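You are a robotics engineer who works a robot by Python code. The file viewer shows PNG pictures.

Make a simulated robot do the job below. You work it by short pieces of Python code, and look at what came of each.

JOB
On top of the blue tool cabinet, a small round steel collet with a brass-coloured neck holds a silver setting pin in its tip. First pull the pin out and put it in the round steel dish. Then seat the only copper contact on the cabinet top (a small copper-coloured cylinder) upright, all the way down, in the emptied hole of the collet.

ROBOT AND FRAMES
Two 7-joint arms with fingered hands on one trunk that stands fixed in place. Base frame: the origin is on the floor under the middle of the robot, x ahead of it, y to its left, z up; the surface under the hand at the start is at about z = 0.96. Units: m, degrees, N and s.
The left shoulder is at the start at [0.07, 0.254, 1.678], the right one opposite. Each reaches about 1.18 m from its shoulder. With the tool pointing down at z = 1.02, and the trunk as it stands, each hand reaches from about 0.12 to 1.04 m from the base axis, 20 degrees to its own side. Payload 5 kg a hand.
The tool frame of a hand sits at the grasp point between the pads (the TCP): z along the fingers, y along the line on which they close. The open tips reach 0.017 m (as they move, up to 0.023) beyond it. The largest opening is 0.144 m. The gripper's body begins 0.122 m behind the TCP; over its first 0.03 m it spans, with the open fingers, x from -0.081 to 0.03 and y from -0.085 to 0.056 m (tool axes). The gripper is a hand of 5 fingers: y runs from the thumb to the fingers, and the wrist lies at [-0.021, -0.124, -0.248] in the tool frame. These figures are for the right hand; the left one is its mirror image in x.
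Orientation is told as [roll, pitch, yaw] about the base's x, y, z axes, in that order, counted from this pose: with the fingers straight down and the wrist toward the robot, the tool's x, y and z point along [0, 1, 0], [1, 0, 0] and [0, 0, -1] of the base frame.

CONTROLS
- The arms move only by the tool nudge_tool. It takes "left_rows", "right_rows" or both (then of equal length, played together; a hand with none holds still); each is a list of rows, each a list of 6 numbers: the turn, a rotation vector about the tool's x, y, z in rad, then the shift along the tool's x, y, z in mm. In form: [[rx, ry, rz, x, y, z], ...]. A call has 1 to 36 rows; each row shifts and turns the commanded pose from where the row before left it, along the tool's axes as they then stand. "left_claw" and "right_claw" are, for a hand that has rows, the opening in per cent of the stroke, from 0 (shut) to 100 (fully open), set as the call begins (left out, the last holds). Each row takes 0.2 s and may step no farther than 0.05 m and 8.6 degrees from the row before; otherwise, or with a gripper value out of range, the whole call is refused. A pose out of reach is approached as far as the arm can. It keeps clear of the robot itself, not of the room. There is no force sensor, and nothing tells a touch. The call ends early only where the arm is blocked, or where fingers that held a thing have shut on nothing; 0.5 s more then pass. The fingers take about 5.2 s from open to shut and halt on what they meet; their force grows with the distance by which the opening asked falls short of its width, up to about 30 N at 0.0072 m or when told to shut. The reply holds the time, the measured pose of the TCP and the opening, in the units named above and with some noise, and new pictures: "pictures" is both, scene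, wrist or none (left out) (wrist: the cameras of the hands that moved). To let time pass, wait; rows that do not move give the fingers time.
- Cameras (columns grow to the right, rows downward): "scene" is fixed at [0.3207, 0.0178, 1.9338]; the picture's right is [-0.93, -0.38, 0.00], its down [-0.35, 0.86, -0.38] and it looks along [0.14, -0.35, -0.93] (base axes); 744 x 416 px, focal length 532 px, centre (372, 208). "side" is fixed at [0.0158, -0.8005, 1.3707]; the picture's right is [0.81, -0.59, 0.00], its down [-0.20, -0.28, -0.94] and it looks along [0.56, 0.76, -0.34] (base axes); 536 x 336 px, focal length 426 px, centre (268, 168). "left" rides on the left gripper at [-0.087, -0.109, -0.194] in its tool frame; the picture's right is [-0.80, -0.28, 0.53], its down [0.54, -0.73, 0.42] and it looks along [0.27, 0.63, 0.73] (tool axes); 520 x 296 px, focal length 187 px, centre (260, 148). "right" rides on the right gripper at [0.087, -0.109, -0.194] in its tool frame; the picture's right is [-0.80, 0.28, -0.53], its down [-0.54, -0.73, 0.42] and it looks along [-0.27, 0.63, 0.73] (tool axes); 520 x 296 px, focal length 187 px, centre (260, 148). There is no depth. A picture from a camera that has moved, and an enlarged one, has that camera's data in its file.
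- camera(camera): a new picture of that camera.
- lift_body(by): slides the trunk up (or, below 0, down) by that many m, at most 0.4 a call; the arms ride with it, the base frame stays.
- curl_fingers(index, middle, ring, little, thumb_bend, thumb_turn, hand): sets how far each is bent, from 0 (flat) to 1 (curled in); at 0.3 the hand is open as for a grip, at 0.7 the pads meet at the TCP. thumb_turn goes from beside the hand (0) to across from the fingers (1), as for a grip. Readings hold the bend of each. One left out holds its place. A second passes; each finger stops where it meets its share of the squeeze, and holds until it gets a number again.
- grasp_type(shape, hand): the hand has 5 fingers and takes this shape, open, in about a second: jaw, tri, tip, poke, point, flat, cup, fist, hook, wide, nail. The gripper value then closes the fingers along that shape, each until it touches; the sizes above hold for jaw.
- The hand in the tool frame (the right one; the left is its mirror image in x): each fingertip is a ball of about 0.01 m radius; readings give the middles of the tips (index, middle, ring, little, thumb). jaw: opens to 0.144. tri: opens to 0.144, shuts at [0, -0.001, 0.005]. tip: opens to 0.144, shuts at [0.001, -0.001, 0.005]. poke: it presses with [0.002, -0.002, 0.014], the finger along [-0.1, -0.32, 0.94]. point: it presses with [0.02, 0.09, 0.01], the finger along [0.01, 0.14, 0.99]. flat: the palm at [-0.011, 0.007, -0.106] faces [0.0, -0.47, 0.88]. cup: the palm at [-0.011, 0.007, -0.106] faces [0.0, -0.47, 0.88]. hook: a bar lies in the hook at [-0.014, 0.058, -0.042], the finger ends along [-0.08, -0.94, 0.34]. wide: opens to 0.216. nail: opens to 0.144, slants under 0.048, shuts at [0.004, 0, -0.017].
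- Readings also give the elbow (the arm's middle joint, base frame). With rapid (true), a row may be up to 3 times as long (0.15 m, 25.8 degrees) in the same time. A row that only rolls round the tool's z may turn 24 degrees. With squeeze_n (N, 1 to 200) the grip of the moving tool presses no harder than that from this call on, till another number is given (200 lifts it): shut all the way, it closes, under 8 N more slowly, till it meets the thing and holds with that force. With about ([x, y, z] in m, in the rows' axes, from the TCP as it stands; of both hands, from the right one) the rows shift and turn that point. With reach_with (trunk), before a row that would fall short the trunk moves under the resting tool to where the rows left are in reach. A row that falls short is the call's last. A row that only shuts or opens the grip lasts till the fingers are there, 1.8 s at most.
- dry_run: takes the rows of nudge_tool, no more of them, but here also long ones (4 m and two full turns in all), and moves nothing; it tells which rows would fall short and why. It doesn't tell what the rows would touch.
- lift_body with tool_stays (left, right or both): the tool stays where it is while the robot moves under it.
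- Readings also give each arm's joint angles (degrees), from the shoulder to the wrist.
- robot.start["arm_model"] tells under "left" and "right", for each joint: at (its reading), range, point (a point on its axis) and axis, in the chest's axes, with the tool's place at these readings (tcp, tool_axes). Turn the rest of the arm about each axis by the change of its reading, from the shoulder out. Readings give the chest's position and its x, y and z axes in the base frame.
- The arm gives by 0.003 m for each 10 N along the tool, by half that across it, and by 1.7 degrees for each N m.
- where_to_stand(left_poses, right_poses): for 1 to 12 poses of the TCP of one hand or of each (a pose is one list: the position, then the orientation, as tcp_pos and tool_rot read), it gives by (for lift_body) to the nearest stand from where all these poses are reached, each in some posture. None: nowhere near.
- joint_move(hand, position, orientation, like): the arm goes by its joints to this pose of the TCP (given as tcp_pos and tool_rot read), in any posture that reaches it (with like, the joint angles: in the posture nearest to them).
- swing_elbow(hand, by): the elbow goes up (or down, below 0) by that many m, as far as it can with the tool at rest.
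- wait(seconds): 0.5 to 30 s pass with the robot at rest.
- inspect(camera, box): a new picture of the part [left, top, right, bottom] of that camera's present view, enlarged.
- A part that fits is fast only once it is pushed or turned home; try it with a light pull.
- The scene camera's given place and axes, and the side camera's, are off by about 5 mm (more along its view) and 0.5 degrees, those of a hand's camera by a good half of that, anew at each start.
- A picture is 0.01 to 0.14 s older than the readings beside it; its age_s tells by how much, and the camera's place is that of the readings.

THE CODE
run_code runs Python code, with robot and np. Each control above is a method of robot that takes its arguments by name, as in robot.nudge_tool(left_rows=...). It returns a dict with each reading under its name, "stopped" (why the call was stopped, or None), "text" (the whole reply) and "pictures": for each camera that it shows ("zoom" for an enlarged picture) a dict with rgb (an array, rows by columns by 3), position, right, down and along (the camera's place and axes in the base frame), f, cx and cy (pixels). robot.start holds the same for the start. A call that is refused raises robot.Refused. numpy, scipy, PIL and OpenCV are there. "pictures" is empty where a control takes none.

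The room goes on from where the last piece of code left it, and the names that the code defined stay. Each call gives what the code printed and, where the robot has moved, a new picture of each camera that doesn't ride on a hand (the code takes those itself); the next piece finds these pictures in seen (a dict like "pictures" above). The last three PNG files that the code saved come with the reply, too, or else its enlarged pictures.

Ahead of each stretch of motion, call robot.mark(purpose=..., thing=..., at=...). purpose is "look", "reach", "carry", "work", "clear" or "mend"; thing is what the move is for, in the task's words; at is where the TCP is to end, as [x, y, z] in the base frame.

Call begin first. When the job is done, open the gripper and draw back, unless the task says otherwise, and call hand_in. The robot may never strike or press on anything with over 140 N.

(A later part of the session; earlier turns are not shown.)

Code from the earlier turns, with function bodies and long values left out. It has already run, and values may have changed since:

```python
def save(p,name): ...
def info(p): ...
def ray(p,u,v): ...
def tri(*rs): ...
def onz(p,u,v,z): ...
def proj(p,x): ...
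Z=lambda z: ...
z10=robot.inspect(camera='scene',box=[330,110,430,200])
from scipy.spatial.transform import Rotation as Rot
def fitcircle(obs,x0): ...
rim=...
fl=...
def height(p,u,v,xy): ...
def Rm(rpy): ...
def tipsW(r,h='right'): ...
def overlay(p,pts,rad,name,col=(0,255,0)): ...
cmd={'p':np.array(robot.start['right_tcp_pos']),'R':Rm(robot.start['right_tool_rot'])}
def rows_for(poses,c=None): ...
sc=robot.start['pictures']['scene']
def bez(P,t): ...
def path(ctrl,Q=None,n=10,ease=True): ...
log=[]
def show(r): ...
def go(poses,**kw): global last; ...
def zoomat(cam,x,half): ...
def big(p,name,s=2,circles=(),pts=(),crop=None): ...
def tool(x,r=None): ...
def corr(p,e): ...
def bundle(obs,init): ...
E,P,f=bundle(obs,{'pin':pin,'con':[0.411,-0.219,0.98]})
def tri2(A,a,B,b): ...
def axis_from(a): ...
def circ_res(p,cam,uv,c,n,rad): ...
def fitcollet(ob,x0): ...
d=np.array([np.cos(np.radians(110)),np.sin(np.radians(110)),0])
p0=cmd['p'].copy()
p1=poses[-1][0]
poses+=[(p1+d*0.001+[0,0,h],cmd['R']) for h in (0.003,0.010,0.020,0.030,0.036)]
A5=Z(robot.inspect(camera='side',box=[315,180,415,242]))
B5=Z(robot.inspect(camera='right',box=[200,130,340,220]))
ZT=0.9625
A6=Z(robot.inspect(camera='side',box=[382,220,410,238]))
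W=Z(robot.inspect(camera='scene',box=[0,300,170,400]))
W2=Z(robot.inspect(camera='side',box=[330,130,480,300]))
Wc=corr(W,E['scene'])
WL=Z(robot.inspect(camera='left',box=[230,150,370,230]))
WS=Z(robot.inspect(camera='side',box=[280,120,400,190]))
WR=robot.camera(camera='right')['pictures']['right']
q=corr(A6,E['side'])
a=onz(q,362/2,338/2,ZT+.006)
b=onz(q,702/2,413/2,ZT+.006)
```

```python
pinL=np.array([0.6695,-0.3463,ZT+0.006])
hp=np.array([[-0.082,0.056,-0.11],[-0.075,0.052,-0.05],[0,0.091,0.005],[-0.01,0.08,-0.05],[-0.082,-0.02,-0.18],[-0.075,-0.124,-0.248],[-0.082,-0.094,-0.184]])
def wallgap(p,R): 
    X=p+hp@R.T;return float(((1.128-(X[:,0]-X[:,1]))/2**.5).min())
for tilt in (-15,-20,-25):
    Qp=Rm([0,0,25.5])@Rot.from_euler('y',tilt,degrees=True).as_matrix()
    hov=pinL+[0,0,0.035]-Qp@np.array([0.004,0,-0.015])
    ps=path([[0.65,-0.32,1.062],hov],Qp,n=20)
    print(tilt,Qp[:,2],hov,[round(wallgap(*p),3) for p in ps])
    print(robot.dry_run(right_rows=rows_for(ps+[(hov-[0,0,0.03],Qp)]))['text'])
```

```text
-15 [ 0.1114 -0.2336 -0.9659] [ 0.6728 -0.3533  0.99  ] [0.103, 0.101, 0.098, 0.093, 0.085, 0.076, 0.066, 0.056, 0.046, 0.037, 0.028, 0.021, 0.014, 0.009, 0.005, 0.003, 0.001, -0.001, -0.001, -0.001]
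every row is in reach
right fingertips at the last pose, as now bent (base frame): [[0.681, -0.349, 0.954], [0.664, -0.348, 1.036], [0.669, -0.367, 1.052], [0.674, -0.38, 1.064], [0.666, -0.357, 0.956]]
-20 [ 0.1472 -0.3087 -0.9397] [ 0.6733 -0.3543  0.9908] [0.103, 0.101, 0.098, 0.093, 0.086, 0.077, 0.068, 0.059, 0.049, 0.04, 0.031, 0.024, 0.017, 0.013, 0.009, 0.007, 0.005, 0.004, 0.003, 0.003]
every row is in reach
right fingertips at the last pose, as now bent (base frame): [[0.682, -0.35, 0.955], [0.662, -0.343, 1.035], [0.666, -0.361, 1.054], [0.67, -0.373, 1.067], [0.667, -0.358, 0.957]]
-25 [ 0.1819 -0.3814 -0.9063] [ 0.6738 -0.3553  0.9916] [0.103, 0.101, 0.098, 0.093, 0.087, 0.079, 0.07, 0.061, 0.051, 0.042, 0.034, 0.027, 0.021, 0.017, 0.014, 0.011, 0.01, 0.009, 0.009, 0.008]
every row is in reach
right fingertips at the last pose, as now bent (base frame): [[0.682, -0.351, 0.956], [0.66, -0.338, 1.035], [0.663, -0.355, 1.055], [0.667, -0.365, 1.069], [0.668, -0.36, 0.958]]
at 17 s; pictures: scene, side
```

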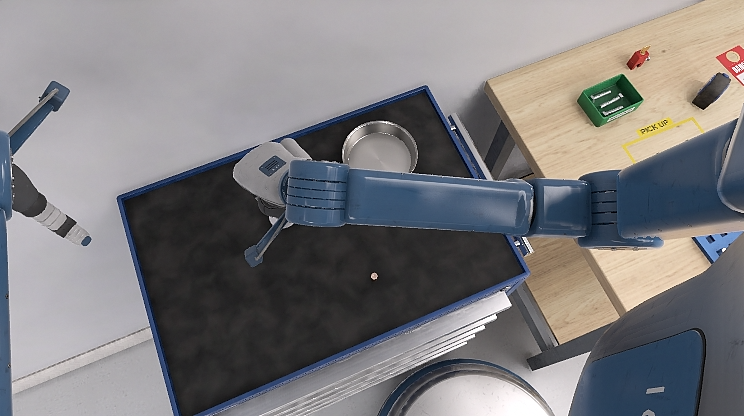

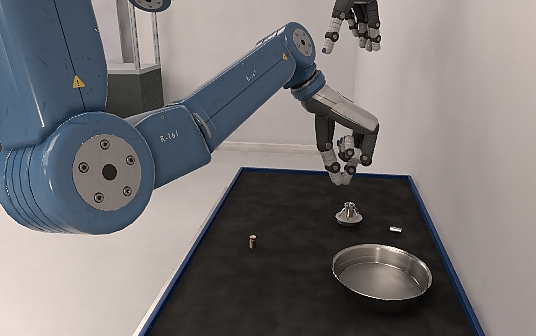

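```python
o,d=ray(corr(WS,E['side']),760/2,366/2);ot=tool(o);dt=Rm(last['right_tool_rot']).T@d
print('little knuckle',ot+dt*(-0.072-ot[0])/dt[0])
Qp=Rm([0,0,27])@Rot.from_euler('y',-25,degrees=True).as_matrix()
hov=pinL+[-0.003,0.003,0.042]-Qp@np.array([0.004,0,-0.012])
robot.mark(purpose='mend',thing='silver setting pin',at=[float(a) for a in pinL])
r=robot.grasp_type(shape='nail',hand='right');show(r)
r=go(path([[0.655,-0.325,1.075],hov],Qp,n=20),right_claw=17,squeeze_n=200)
print(r['right_fingertips'],r['right_bend'])
A=zoomat('side',pinL+[0,0,0.03],34);B=zoomat('right',pinL+[0,0,0.025],34);C=zoomat('scene',pinL+[0,0,0.05],60)
big(A,'a.png');big(B,'b.png');big(C,'c.png',1)
```

```text
little knuckle [-0.072   0.0127 -0.0658]
t 17.6 stopped None tcp [0.6102, -0.2469, 1.0628] [-0.1, -0.2, -24.9] cmd [ 0.6106 -0.2492  1.0621] w 0.1362 idx [-0.0003, 0.0777, 0.0053] th [0.0001, -0.0792, 0.0038] q [-1.6, 17.0, -18.6, 113.8, -11.7, -80.8, 47.4]
t 22.0 stopped None tcp [0.6707, -0.3515, 1.0024] [-24.8, 0.0, 26.8] cmd [ 0.6704 -0.351   1.0013] w 0.0253 idx [0.0044, 0.0225, -0.0159] th [0.003, -0.0238, -0.0187] q [6.4, 39.6, -32.7, 100.7, 5.8, -50.1, 9.4]
[[0.0044, 0.0225, -0.0159], [-0.0133, -0.0054, -0.0672], [-0.0354, -0.0099, -0.0778], [-0.0525, -0.0106, -0.0883], [0.003, -0.0238, -0.0187]] [0.72, 0.93, 0.95, 0.96, 0.48, 1.0]
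at 22 s; pictures: scene, side, a.png, b.png, c.png
```

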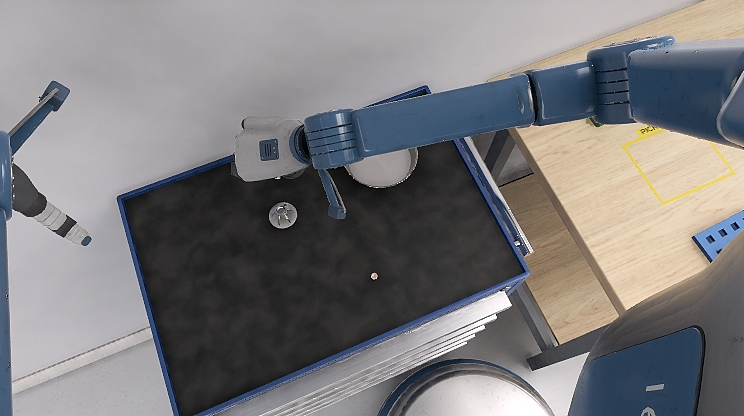

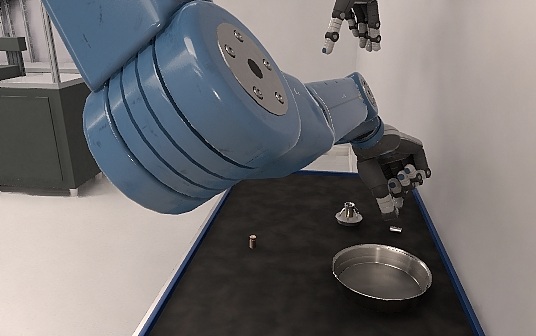

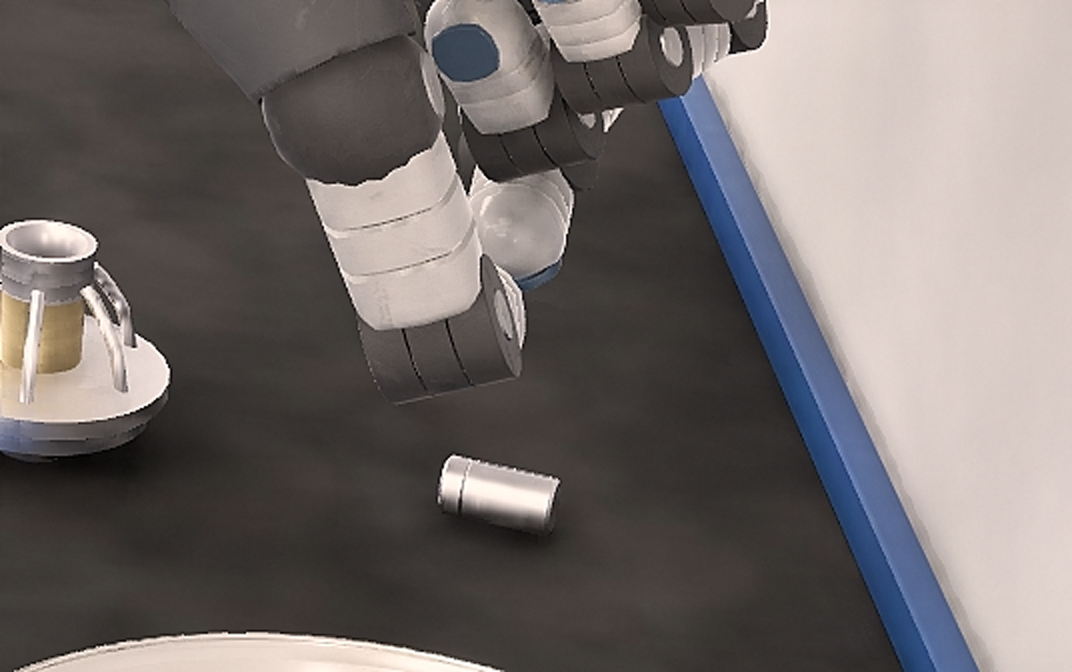

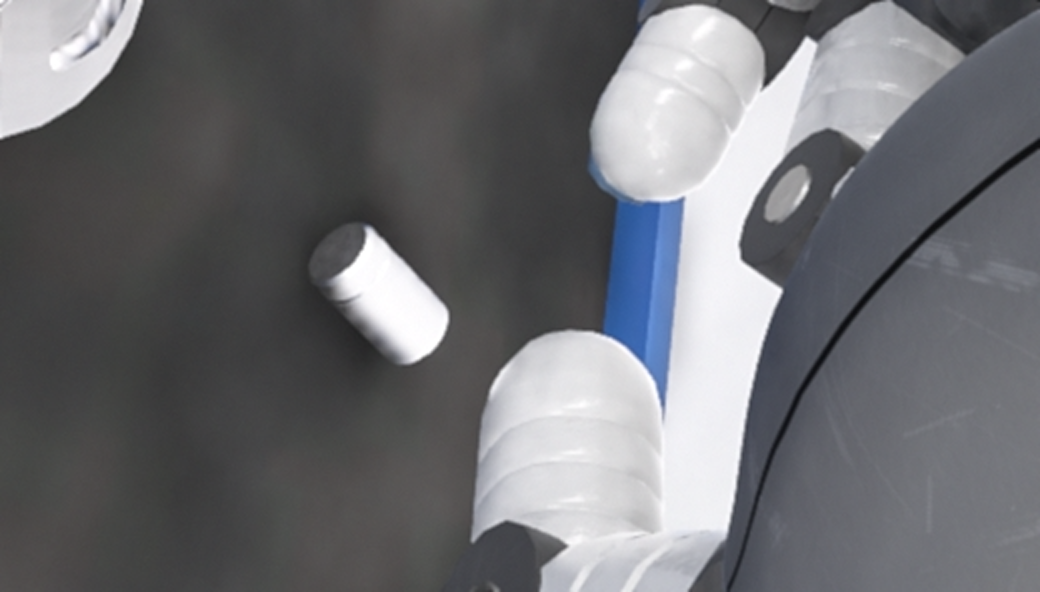

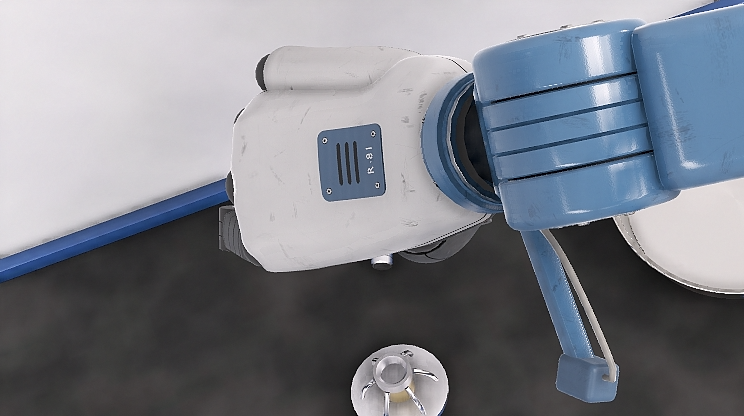

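```python
for n,a,b in [('head',(451,485),(337,254)),('end',(553,506),(420,333))]:
    x,e=tri2(A,np.array(a)/2,B,np.array(b)/2);print(n,x,e,tool(x))
T=tipsW(last);print(T[[0,4]])
Bk=Z(robot.inspect(camera='right',box=[215,140,315,235]))
def ov(p,cam,pts,rads,name,s=2):
    q=corr(p,E[cam]);cs=[]
    for x,rad in zip(pts,rads):
        w=(np.array(x)-q['position'])@q['along'];cs.append((*proj(q,x),rad*p['f']/w))
    big(p,name,s,cs)
ov(Bk,'right',T[[0,4]],[.0095,.0105],'a.png');ov(A,'side',T[[0,4]],[.0095,.0105],'b.png')
def ontool(p,cam,uv,ax,val,r=None):
    r=r or last
    o,d=ray(corr(p,E[cam]),*uv);ot=tool(o,r);dt=Rm(r['right_tool_rot']).T@d
    return ot+dt*(val-ot[ax])/dt[ax]
for y in (-0.045,-0.05): print(ontool(A,'side',(503/2,315/2),1,y))
```

```text
head [ 0.6655 -0.3363  0.9667] [0.0013, 0.0013] [0.0294 0.0022 0.0258]
end [ 0.6741 -0.3552  0.9677] [0.0007, 0.0007] [0.0101 0.0014 0.0336]
[[ 0.686  -0.3318  1.015 ]
 [ 0.6447 -0.3528  1.0181]]
[-0.0097 -0.045  -0.0252]
[-0.0114 -0.05   -0.027 ]
at 22 s; pictures: a.png, b.png
```

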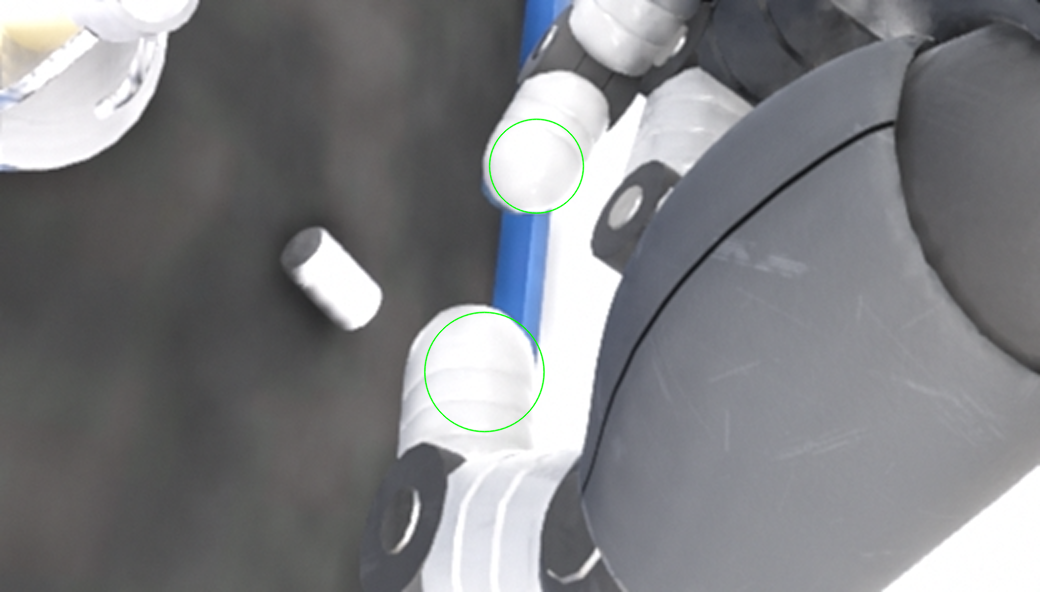

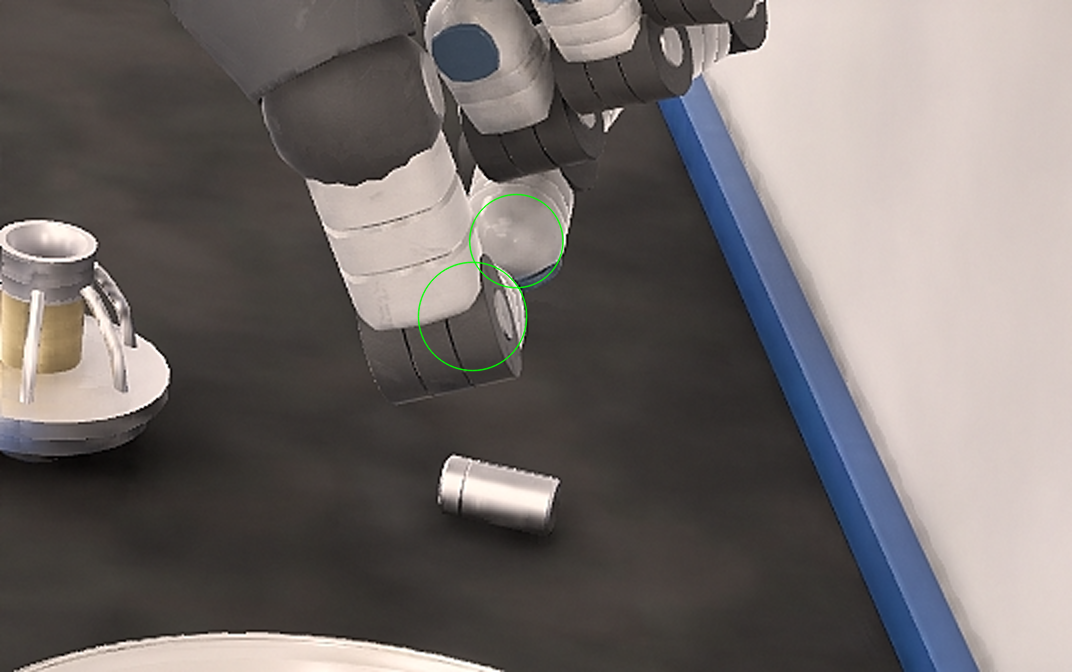

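```python
def midtip(r): 
    t=np.array(r['right_fingertips']);return (t[0]+t[4])/2
def off(): return cmd['p']-np.array(last['right_tcp_pos'])
pinL=np.array([0.6698,-0.3458,0.9675])
Qp=Rm([0,0,26])@Rot.from_euler('y',-18,degrees=True).as_matrix()@Rot.from_euler('x',-2,degrees=True).as_matrix()
m=np.array([0.0042,0.0,-0.017])
tgt=np.array([pinL[0],pinL[1],0.9735])-Qp@m+off()
r=go(path([tgt+[0,0,0.02],tgt],Qp,n=8))
print(tipsW(r)[[0,4]])
A=zoomat('side',pinL+[0,0,0.015],24);B=zoomat('right',pinL+[0,0,0.005],25)
big(A,'a.png');big(B,'b.png')
```

```text
t 23.8 stopped None tcp [0.6723, -0.3512, 0.9591] [-17.9, -1.9, 26.8] cmd [ 0.6741 -0.3534  0.9576] w 0.0253 idx [0.0044, 0.0225, -0.0159] th [0.003, -0.0238, -0.0187] q [7.0, 39.5, -33.1, 93.6, 13.8, -41.0, 8.1]
[[ 0.6879 -0.3332  0.9736]
 [ 0.6467 -0.3545  0.9752]]
at 24 s; pictures: scene, side, a.png, b.png
```

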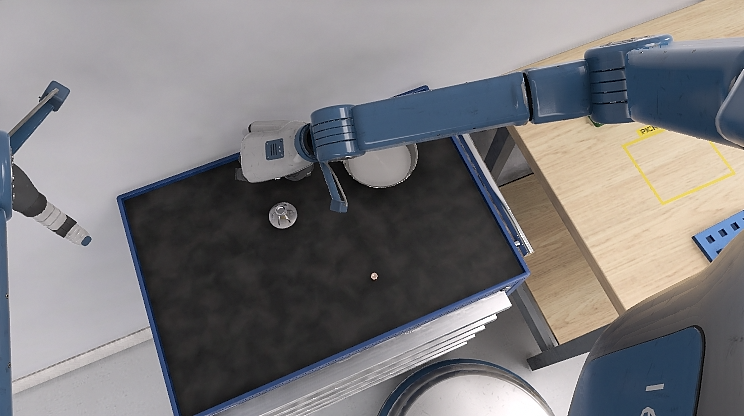

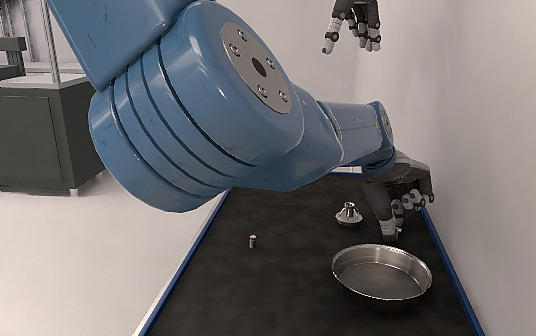

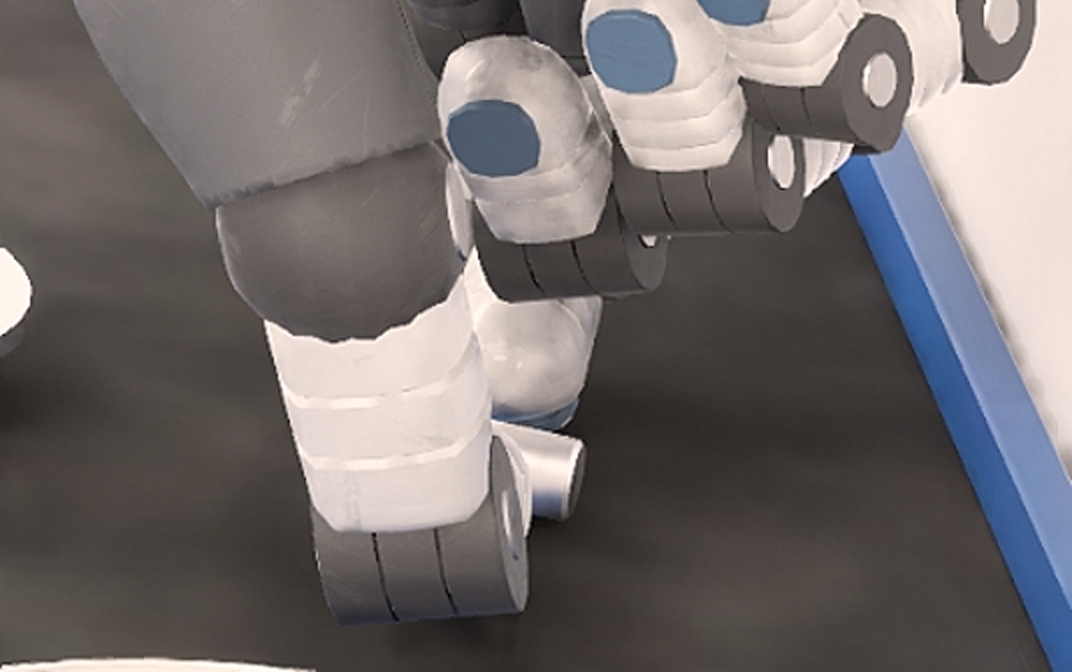

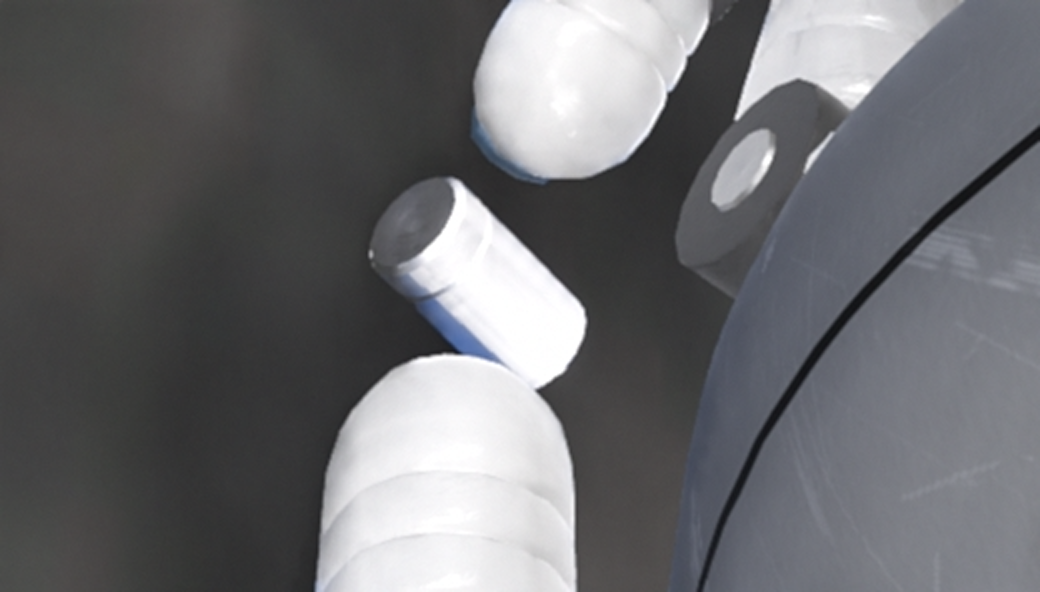

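```python
Aw=Z(robot.inspect(camera='side',box=[380,145,460,215]));big(Aw,'a.png')
sd=seen['side']
for uv,y in [((435,197),0.013),((435,197),0.03),((431,176),0.035),((431,176),0.056)]:
    t=ontool(sd,'side',uv,1,y);X=np.array(last['right_tcp_pos'])+Rm(last['right_tool_rot'])@t;print(t,X,X[0]-X[1])
q=corr(B,E['right'])
for z in (0.9665,0.9675,0.9685):
    a=onz(q,414/2,224/2,z);b=onz(q,548/2,345/2,z);print(a,b,(a+b)/2,np.linalg.norm(a-b))
print(tri2(A,(575/2,479/2),B,(548/2,345/2)))
print(last['chest position'],last['chest axes'],log[-2]['chest position'],log[-2]['chest axes'])
```

```text
[-0.0815  0.013  -0.0672] [ 0.7069 -0.3975  1.0485] 1.1043662079644392
[-0.0782  0.03   -0.0603] [ 0.7218 -0.3887  1.0415] 1.1105602624132134
[-0.0784  0.035  -0.1021] [ 0.7194 -0.3758  1.0814] 1.0952877561818868
[-0.0743  0.056  -0.0947] [ 0.7377 -0.3648  1.0738] 1.102496330593279
[ 0.6655 -0.3355  0.9665] [ 0.6762 -0.3559  0.9665] [ 0.6708 -0.3457  0.9665] 0.022972799762154626
[ 0.6644 -0.3351  0.9675] [ 0.675  -0.3553  0.9675] [ 0.6697 -0.3452  0.9675] 0.022814753911310093
[ 0.6633 -0.3347  0.9685] [ 0.6738 -0.3548  0.9685] [ 0.6686 -0.3447  0.9685] 0.02265670806046566
(array([ 0.6749, -0.3552,  0.9679]), [0.0002, 0.0002])
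[0.009, -0.0025, 1.6789] [[1.0, 0.0, -0.0054], [0.0, 1.0, 0.0016], [0.0054, -0.0016, 1.0]] [0.009, -0.0024, 1.6789] [[1.0, 0.0, -0.0054], [0.0, 1.0, 0.0015], [0.0054, -0.0015, 1.0]]
at 24 s; pictures: a.png
```

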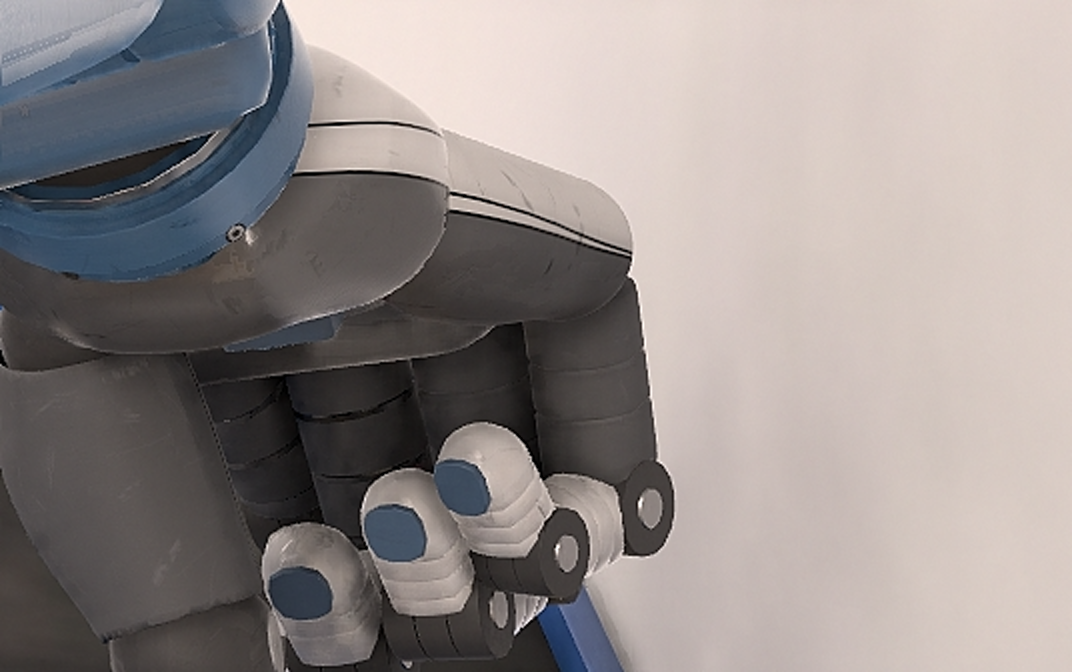

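```python
r=go([(cmd['p']+[0.002,-0.0012,-0.002],cmd['R'])]);print(tipsW(r)[[0,4]])
r=go([(cmd['p'],cmd['R'])],right_claw=0,squeeze_n=5);print(tipsW(r)[[0,4]])
A=zoomat('side',pinL+[0,0,0.015],24);B=zoomat('right',pinL+[0,0,0.005],25)
big(A,'a.png');big(B,'b.png')
```

```text
t 24.3 stopped None tcp [0.6744, -0.3529, 0.9563] [-17.9, -1.9, 26.8] cmd [ 0.6761 -0.3546  0.9556] w 0.0254 idx [0.0044, 0.0225, -0.0159] th [0.003, -0.0238, -0.0187] q [7.1, 39.5, -33.2, 93.3, 14.0, -40.7, 7.9]
[[ 0.69   -0.3349  0.9708]
 [ 0.6488 -0.3562  0.9724]]
t 26.0 stopped None tcp [0.6745, -0.3532, 0.9558] [-17.9, -1.8, 26.6] cmd [ 0.6761 -0.3546  0.9556] w 0.0073 idx [0.0062, 0.0115, -0.0172] th [0.0025, -0.0141, -0.0165] q [7.1, 39.5, -33.2, 93.2, 13.9, -40.7, 7.9]
[[ 0.6794 -0.3383  0.9706]
 [ 0.6581 -0.3531  0.9703]]
at 26 s; pictures: scene, side, a.png, b.png
```

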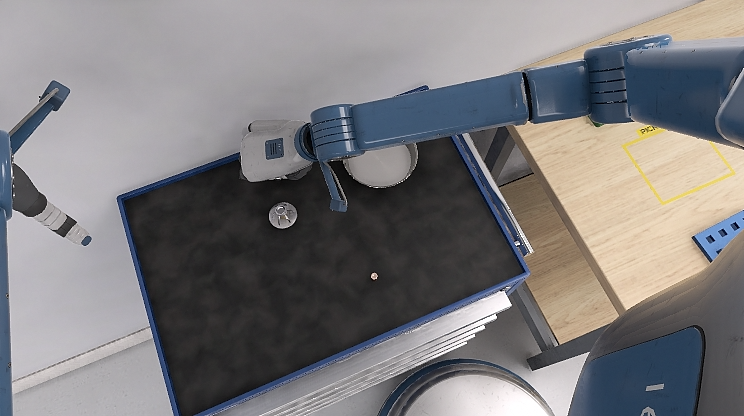

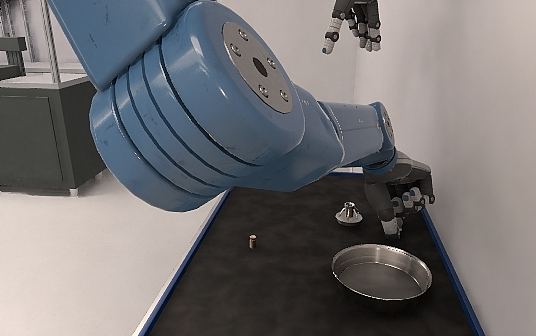

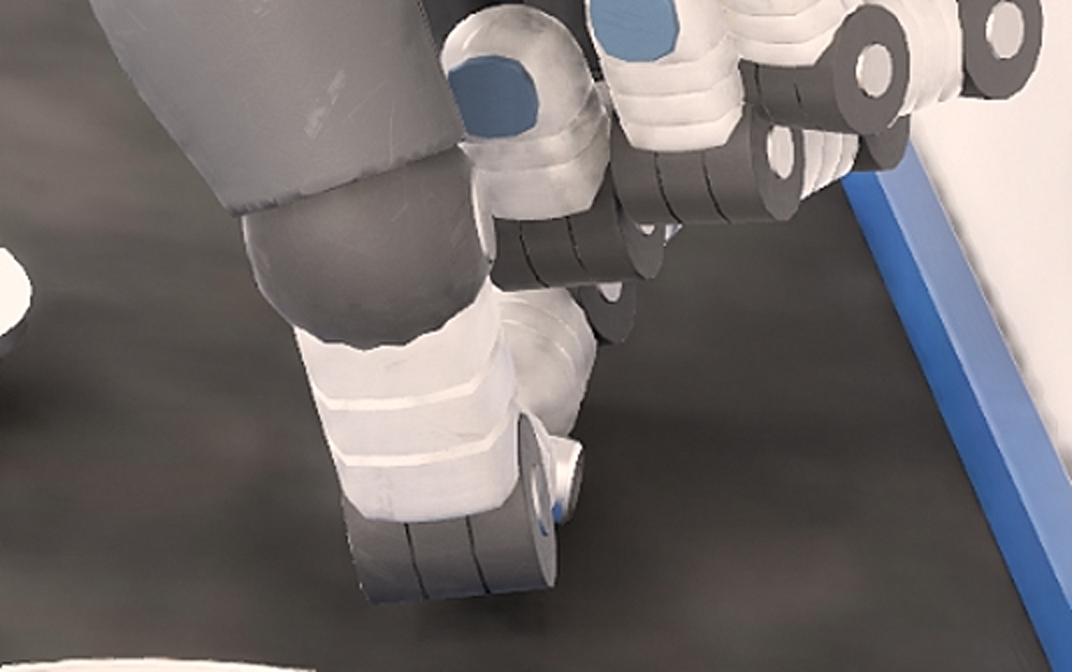

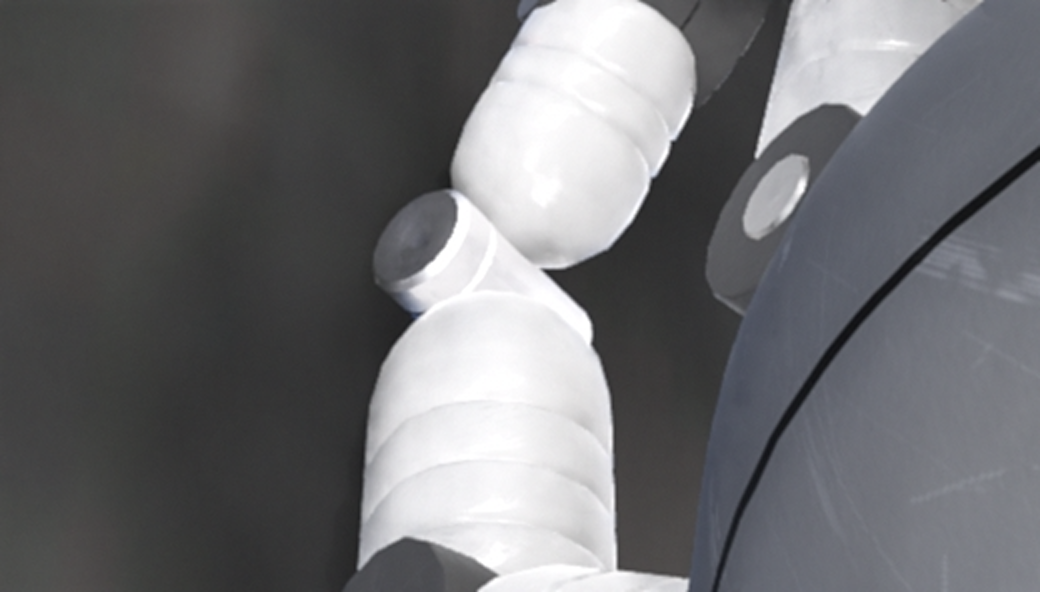

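```python
robot.mark(purpose='carry',thing='silver setting pin',at=[0.505,-0.447,0.962])
p0=cmd['p'].copy()
r=go([(p0+[0,0,h],cmd['R']) for h in (0.005,0.013,0.021)]);print(tipsW(r)[[0,4]])
A=zoomat('side',pinL+[0,0,0.025],24);B=zoomat('right',pinL+[0,0,0.026],25)
big(A,'a.png');big(B,'b.png')
rim2=[(corr(p,E['scene'] if p is Z(z10) else E['side']),u,v) for p,u,v in rim];fl2=[(corr(p,E['scene'] if p is Z(z10) else E['side']),u,v) for p,u,v in fl]
print('rim',fitcircle(rim2,[0.5,-0.44,0.99,0.07]));print('floor',fitcircle(fl2,[0.5,-0.44,0.96,0.06]))
```

```text
t 27.1 stopped None tcp [0.676, -0.3522, 0.978] [-17.8, -1.9, 26.9] cmd [ 0.6761 -0.3546  0.9766] w 0.0055 idx [0.0047, 0.0119, -0.0167] th [0.0025, -0.0141, -0.0165] q [7.2, 40.6, -32.7, 95.9, 14.8, -42.9, 8.1]
[[ 0.6818 -0.3385  0.9929]
 [ 0.6596 -0.3522  0.9925]]
rim (array([ 0.4919, -0.4507,  1.0029,  0.0752]), array([ 0.0002, -0.0002,  0.0001, -0.0006, -0.0001, -0.0009,  0.0006,
        0.0009]))
floor (array([ 0.4917, -0.4505,  0.9737,  0.0633]), array([ 0.0001, -0.0002,  0.0005, -0.0002, -0.    ,  0.0008, -0.001 ]))
at 27 s; pictures: scene, side, a.png, b.png
```

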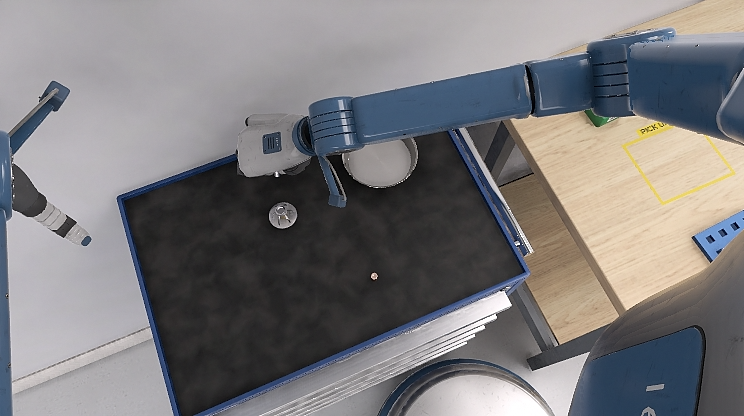

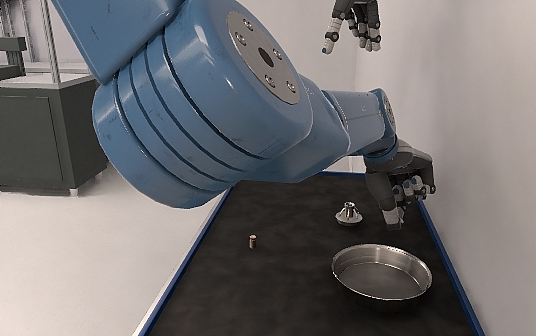

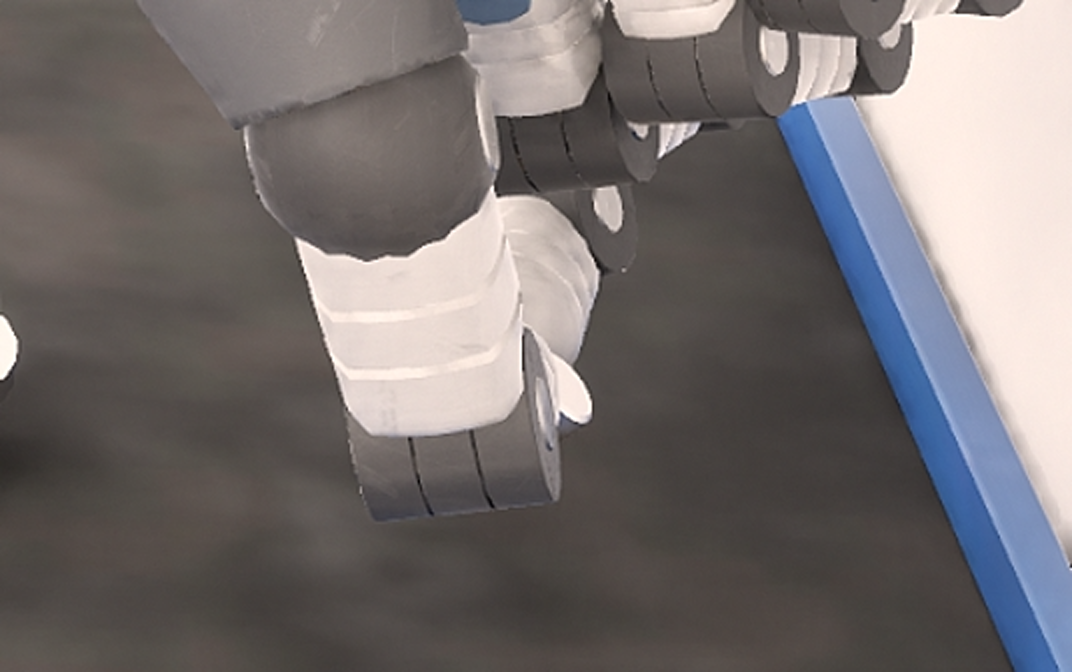

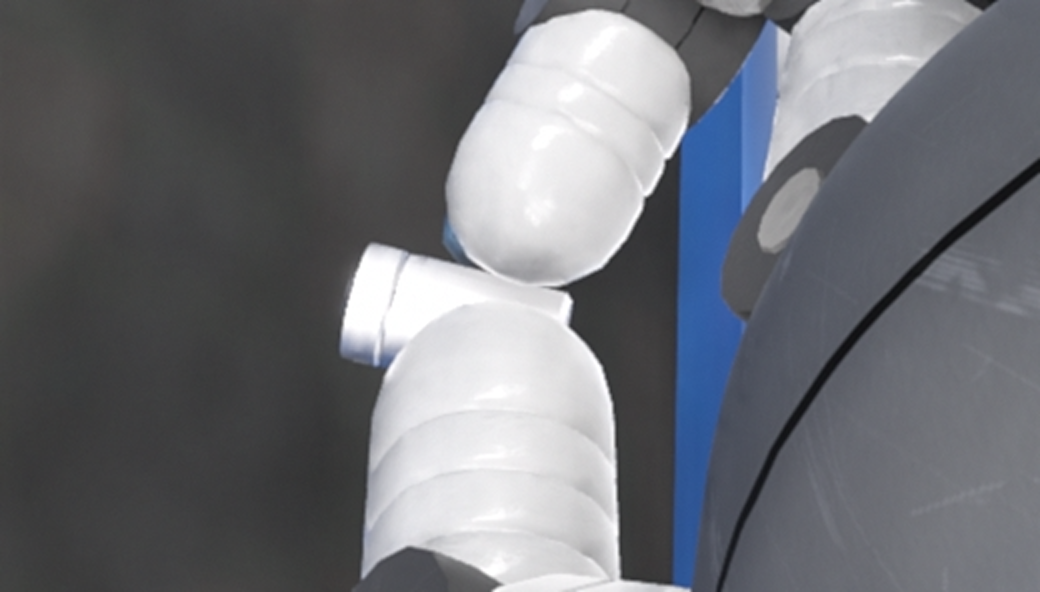

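```python
m=np.array([0.004,-0.001,-0.0167])
Qd=Rm([0,0,8])@Rot.from_euler('y',-6,degrees=True).as_matrix()
dish=np.array([0.4918,-0.4506,0.9737])
pt=dish+Qd[:,1]*0.004+[0,0,0.013]
tgt=pt-Qd@m+[0,-0.0015,-0.001]
p0=cmd['p'].copy()
ps=path([p0+[-0.01,0.005,0.06],(p0+tgt)/2*[1,1,0]+[0,0.01,1.03],tgt+[0,0,0.085],tgt+[0,0,0.05],tgt],Qd,n=18)
for p,R in ps:
    c=p+R@m;k=p+R@np.array([0.003,-0.045,-0.012])
    print(c,round(np.linalg.norm((c-dish)[:2]),3),round(np.linalg.norm((k-dish)[:2]),3),round(k[2],3),round(wallgap(p,R),3))
print(robot.dry_run(right_rows=rows_for(ps))['text'])
```

```text
[ 0.6704 -0.3471  0.9932] 0.206 0.163 0.988 0.0
[ 0.669  -0.347   0.9992] 0.205 0.161 0.994 0.001
[ 0.665  -0.3478  1.0083] 0.201 0.158 1.003 0.002
[ 0.6569 -0.3508  1.0187] 0.193 0.149 1.013 0.005
[ 0.6446 -0.3568  1.0281] 0.179 0.136 1.022 0.008
[ 0.629  -0.3652  1.0357] 0.162 0.118 1.03 0.012
[ 0.6113 -0.3756  1.0415] 0.141 0.098 1.036 0.016
[ 0.5922 -0.3872  1.0457] 0.119 0.076 1.04 0.02
[ 0.5725 -0.3996  1.0483] 0.096 0.053 1.043 0.024
[ 0.5529 -0.4123  1.0491] 0.072 0.031 1.044 0.028
[ 0.534  -0.4248  1.0475] 0.049 0.013 1.042 0.031
[ 0.5169 -0.4363  1.0424] 0.029 0.018 1.037 0.034
[ 0.5038 -0.4453  1.0317] 0.013 0.031 1.027 0.036
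[ 0.4976 -0.4498  1.0171] 0.006 0.038 1.012 0.035
[ 0.4959 -0.4511  1.0038] 0.004 0.04 0.999 0.035
[ 0.4957 -0.4514  0.9939] 0.004 0.04 0.989 0.034
[ 0.4957 -0.4515  0.9878] 0.004 0.04 0.983 0.033
[ 0.4958 -0.4515  0.9857] 0.004 0.04 0.981 0.033
every row is in reach
right fingertips at the last pose, as now bent (base frame): [[0.508, -0.449, 0.986], [0.493, -0.462, 1.047], [0.492, -0.484, 1.06], [0.494, -0.5, 1.07], [0.482, -0.454, 0.988]]
at 27 s; pictures: scene, side
```

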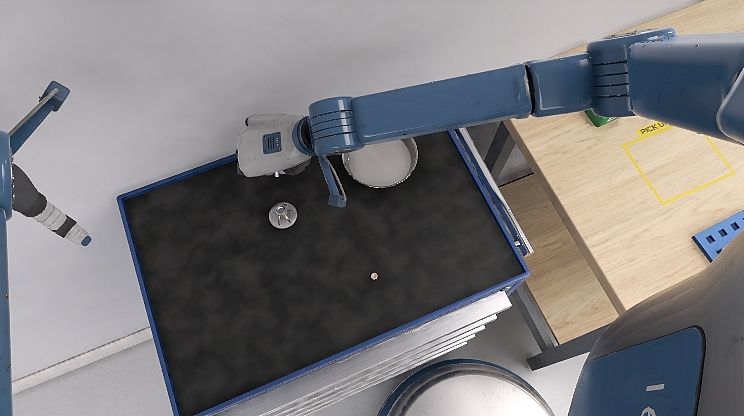

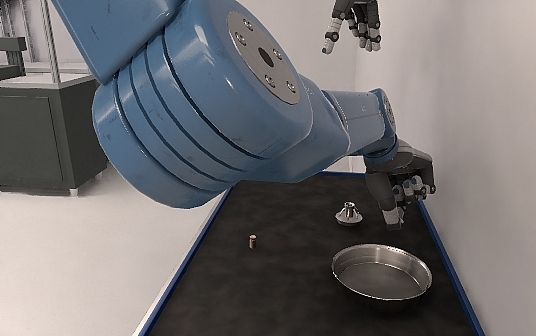

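```python
tgt=tgt+[0,0,0.003]
robot.mark(purpose='carry',thing='silver setting pin',at=[float(a) for a in tgt])
ps=path([p0+[-0.01,0.005,0.06],(p0+tgt)/2*[1,1,0]+[0,0.01,1.03],tgt+[0,0,0.08],tgt+[0,0,0.05],tgt],Qd,n=17)
r=go(ps);T=tipsW(r);print(T[[0,4]]);c=T[[0,4]].mean(0)
A=zoomat('side',c,40);B=zoomat('right',c,40)
big(A,'a.png');big(B,'b.png')
```

```text
t 31.0 stopped None tcp [0.4973, -0.4568, 0.9739] [-6.3, 0.1, 8.3] cmd [ 0.4975 -0.4571  0.9725] w 0.005 idx [0.0047, 0.0119, -0.0167] th [0.0025, -0.0141, -0.0165] q [-21.0, 51.6, -14.6, 108.7, 16.4, -39.1, 29.0]
[[ 0.5082 -0.4486  0.99  ]
 [ 0.4828 -0.4546  0.9901]]
at 31 s; pictures: scene, side, a.png, b.png
```

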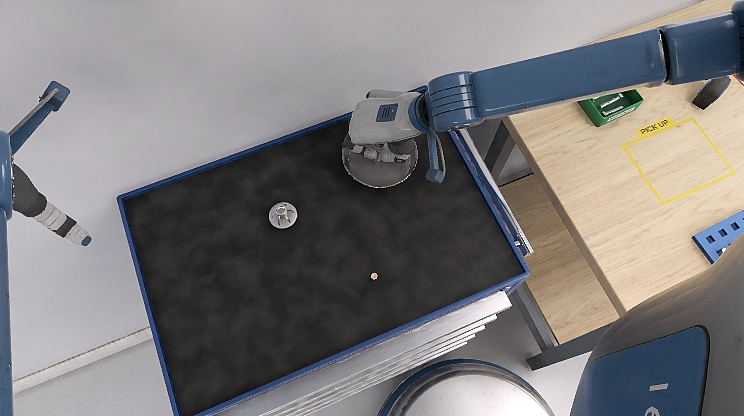

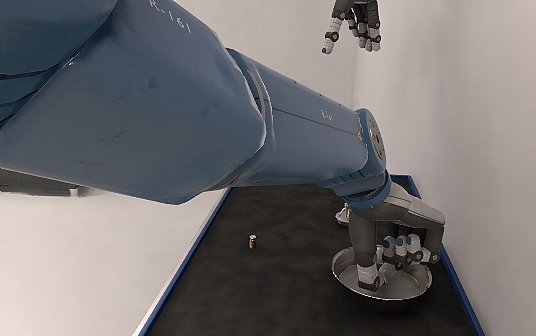

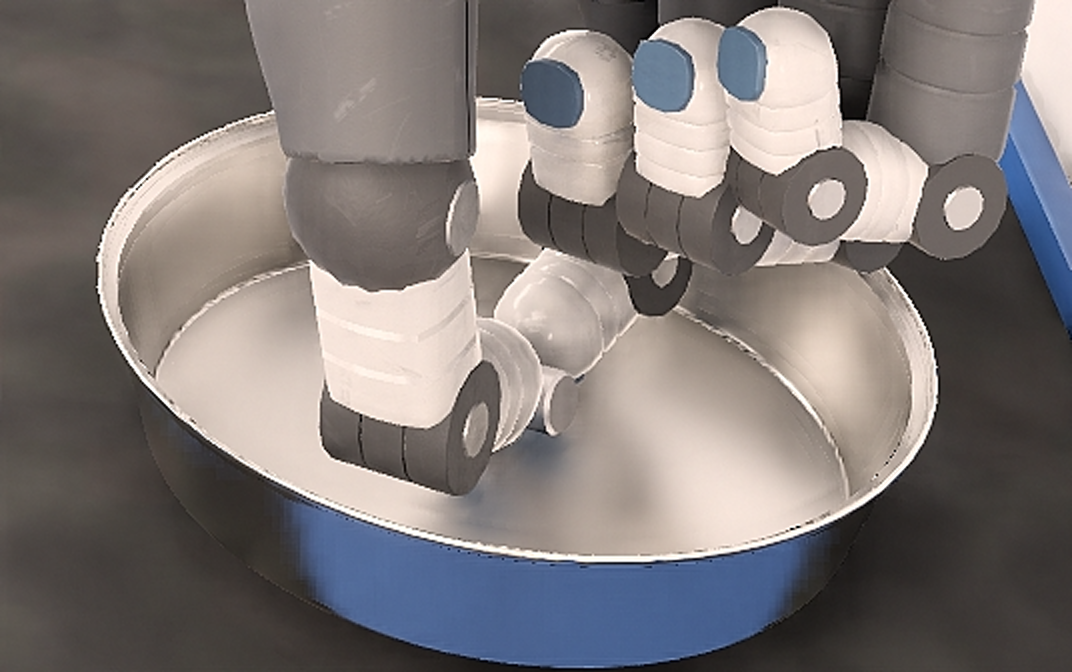

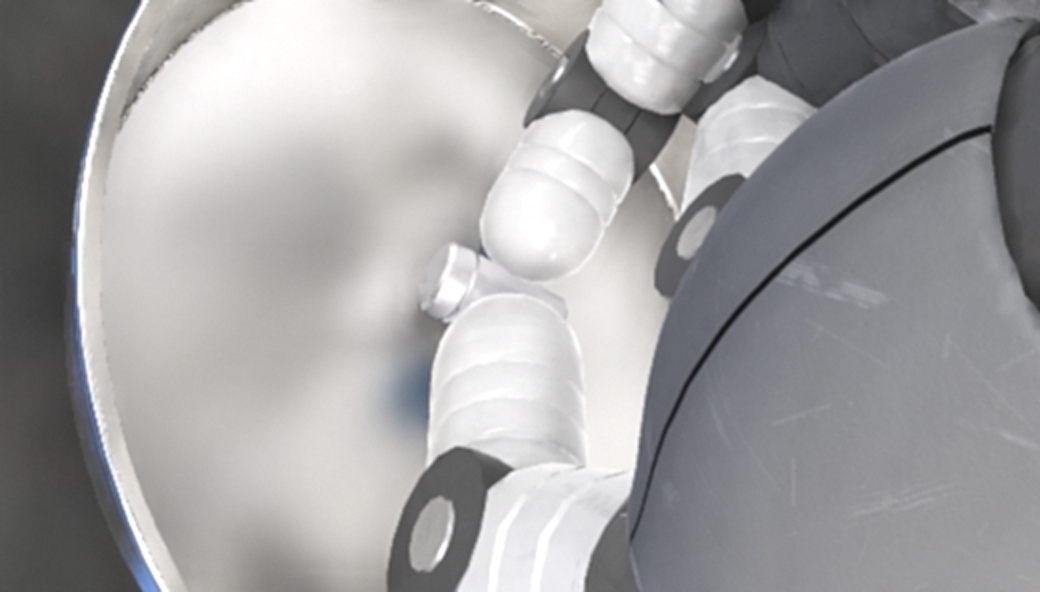

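```python
print(tri2(A,(563/2,405/2),B,(548/2,322/2)))
r=go([(cmd['p']+[0,0,-0.0025],cmd['R'])])
robot.mark(purpose='clear',thing='silver setting pin',at=[float(a) for a in cmd['p']+[0,0,0.05]])
r=go([(cmd['p'],cmd['R'])],right_claw=16)
A=zoomat('side',c,40);B=zoomat('right',c,40)
big(A,'a.png');big(B,'b.png')
Cc=zoomat('scene',[0.62,-0.265,1.0],16);big(Cc,'c.png',1)
```

```text
(array([ 0.4977, -0.4612,  0.9845]), [0.0006, 0.0006])
t 31.7 stopped None tcp [0.4972, -0.4574, 0.9714] [-6.3, 0.1, 8.3] cmd [ 0.4975 -0.4571  0.97  ] w 0.005 idx [0.0047, 0.0119, -0.0167] th [0.0025, -0.0141, -0.0165] q [-20.9, 51.4, -14.8, 108.3, 16.3, -38.9, 28.9]
t 33.4 stopped None tcp [0.4974, -0.4574, 0.9711] [-6.3, 0.1, 8.3] cmd [ 0.4975 -0.4571  0.97  ] w 0.023 idx [0.0035, 0.0218, -0.0156] th [0.0035, -0.0221, -0.0171] q [-20.9, 51.3, -14.8, 108.2, 16.2, -38.9, 28.9]
at 33 s; pictures: scene, side, a.png, b.png, c.png
```

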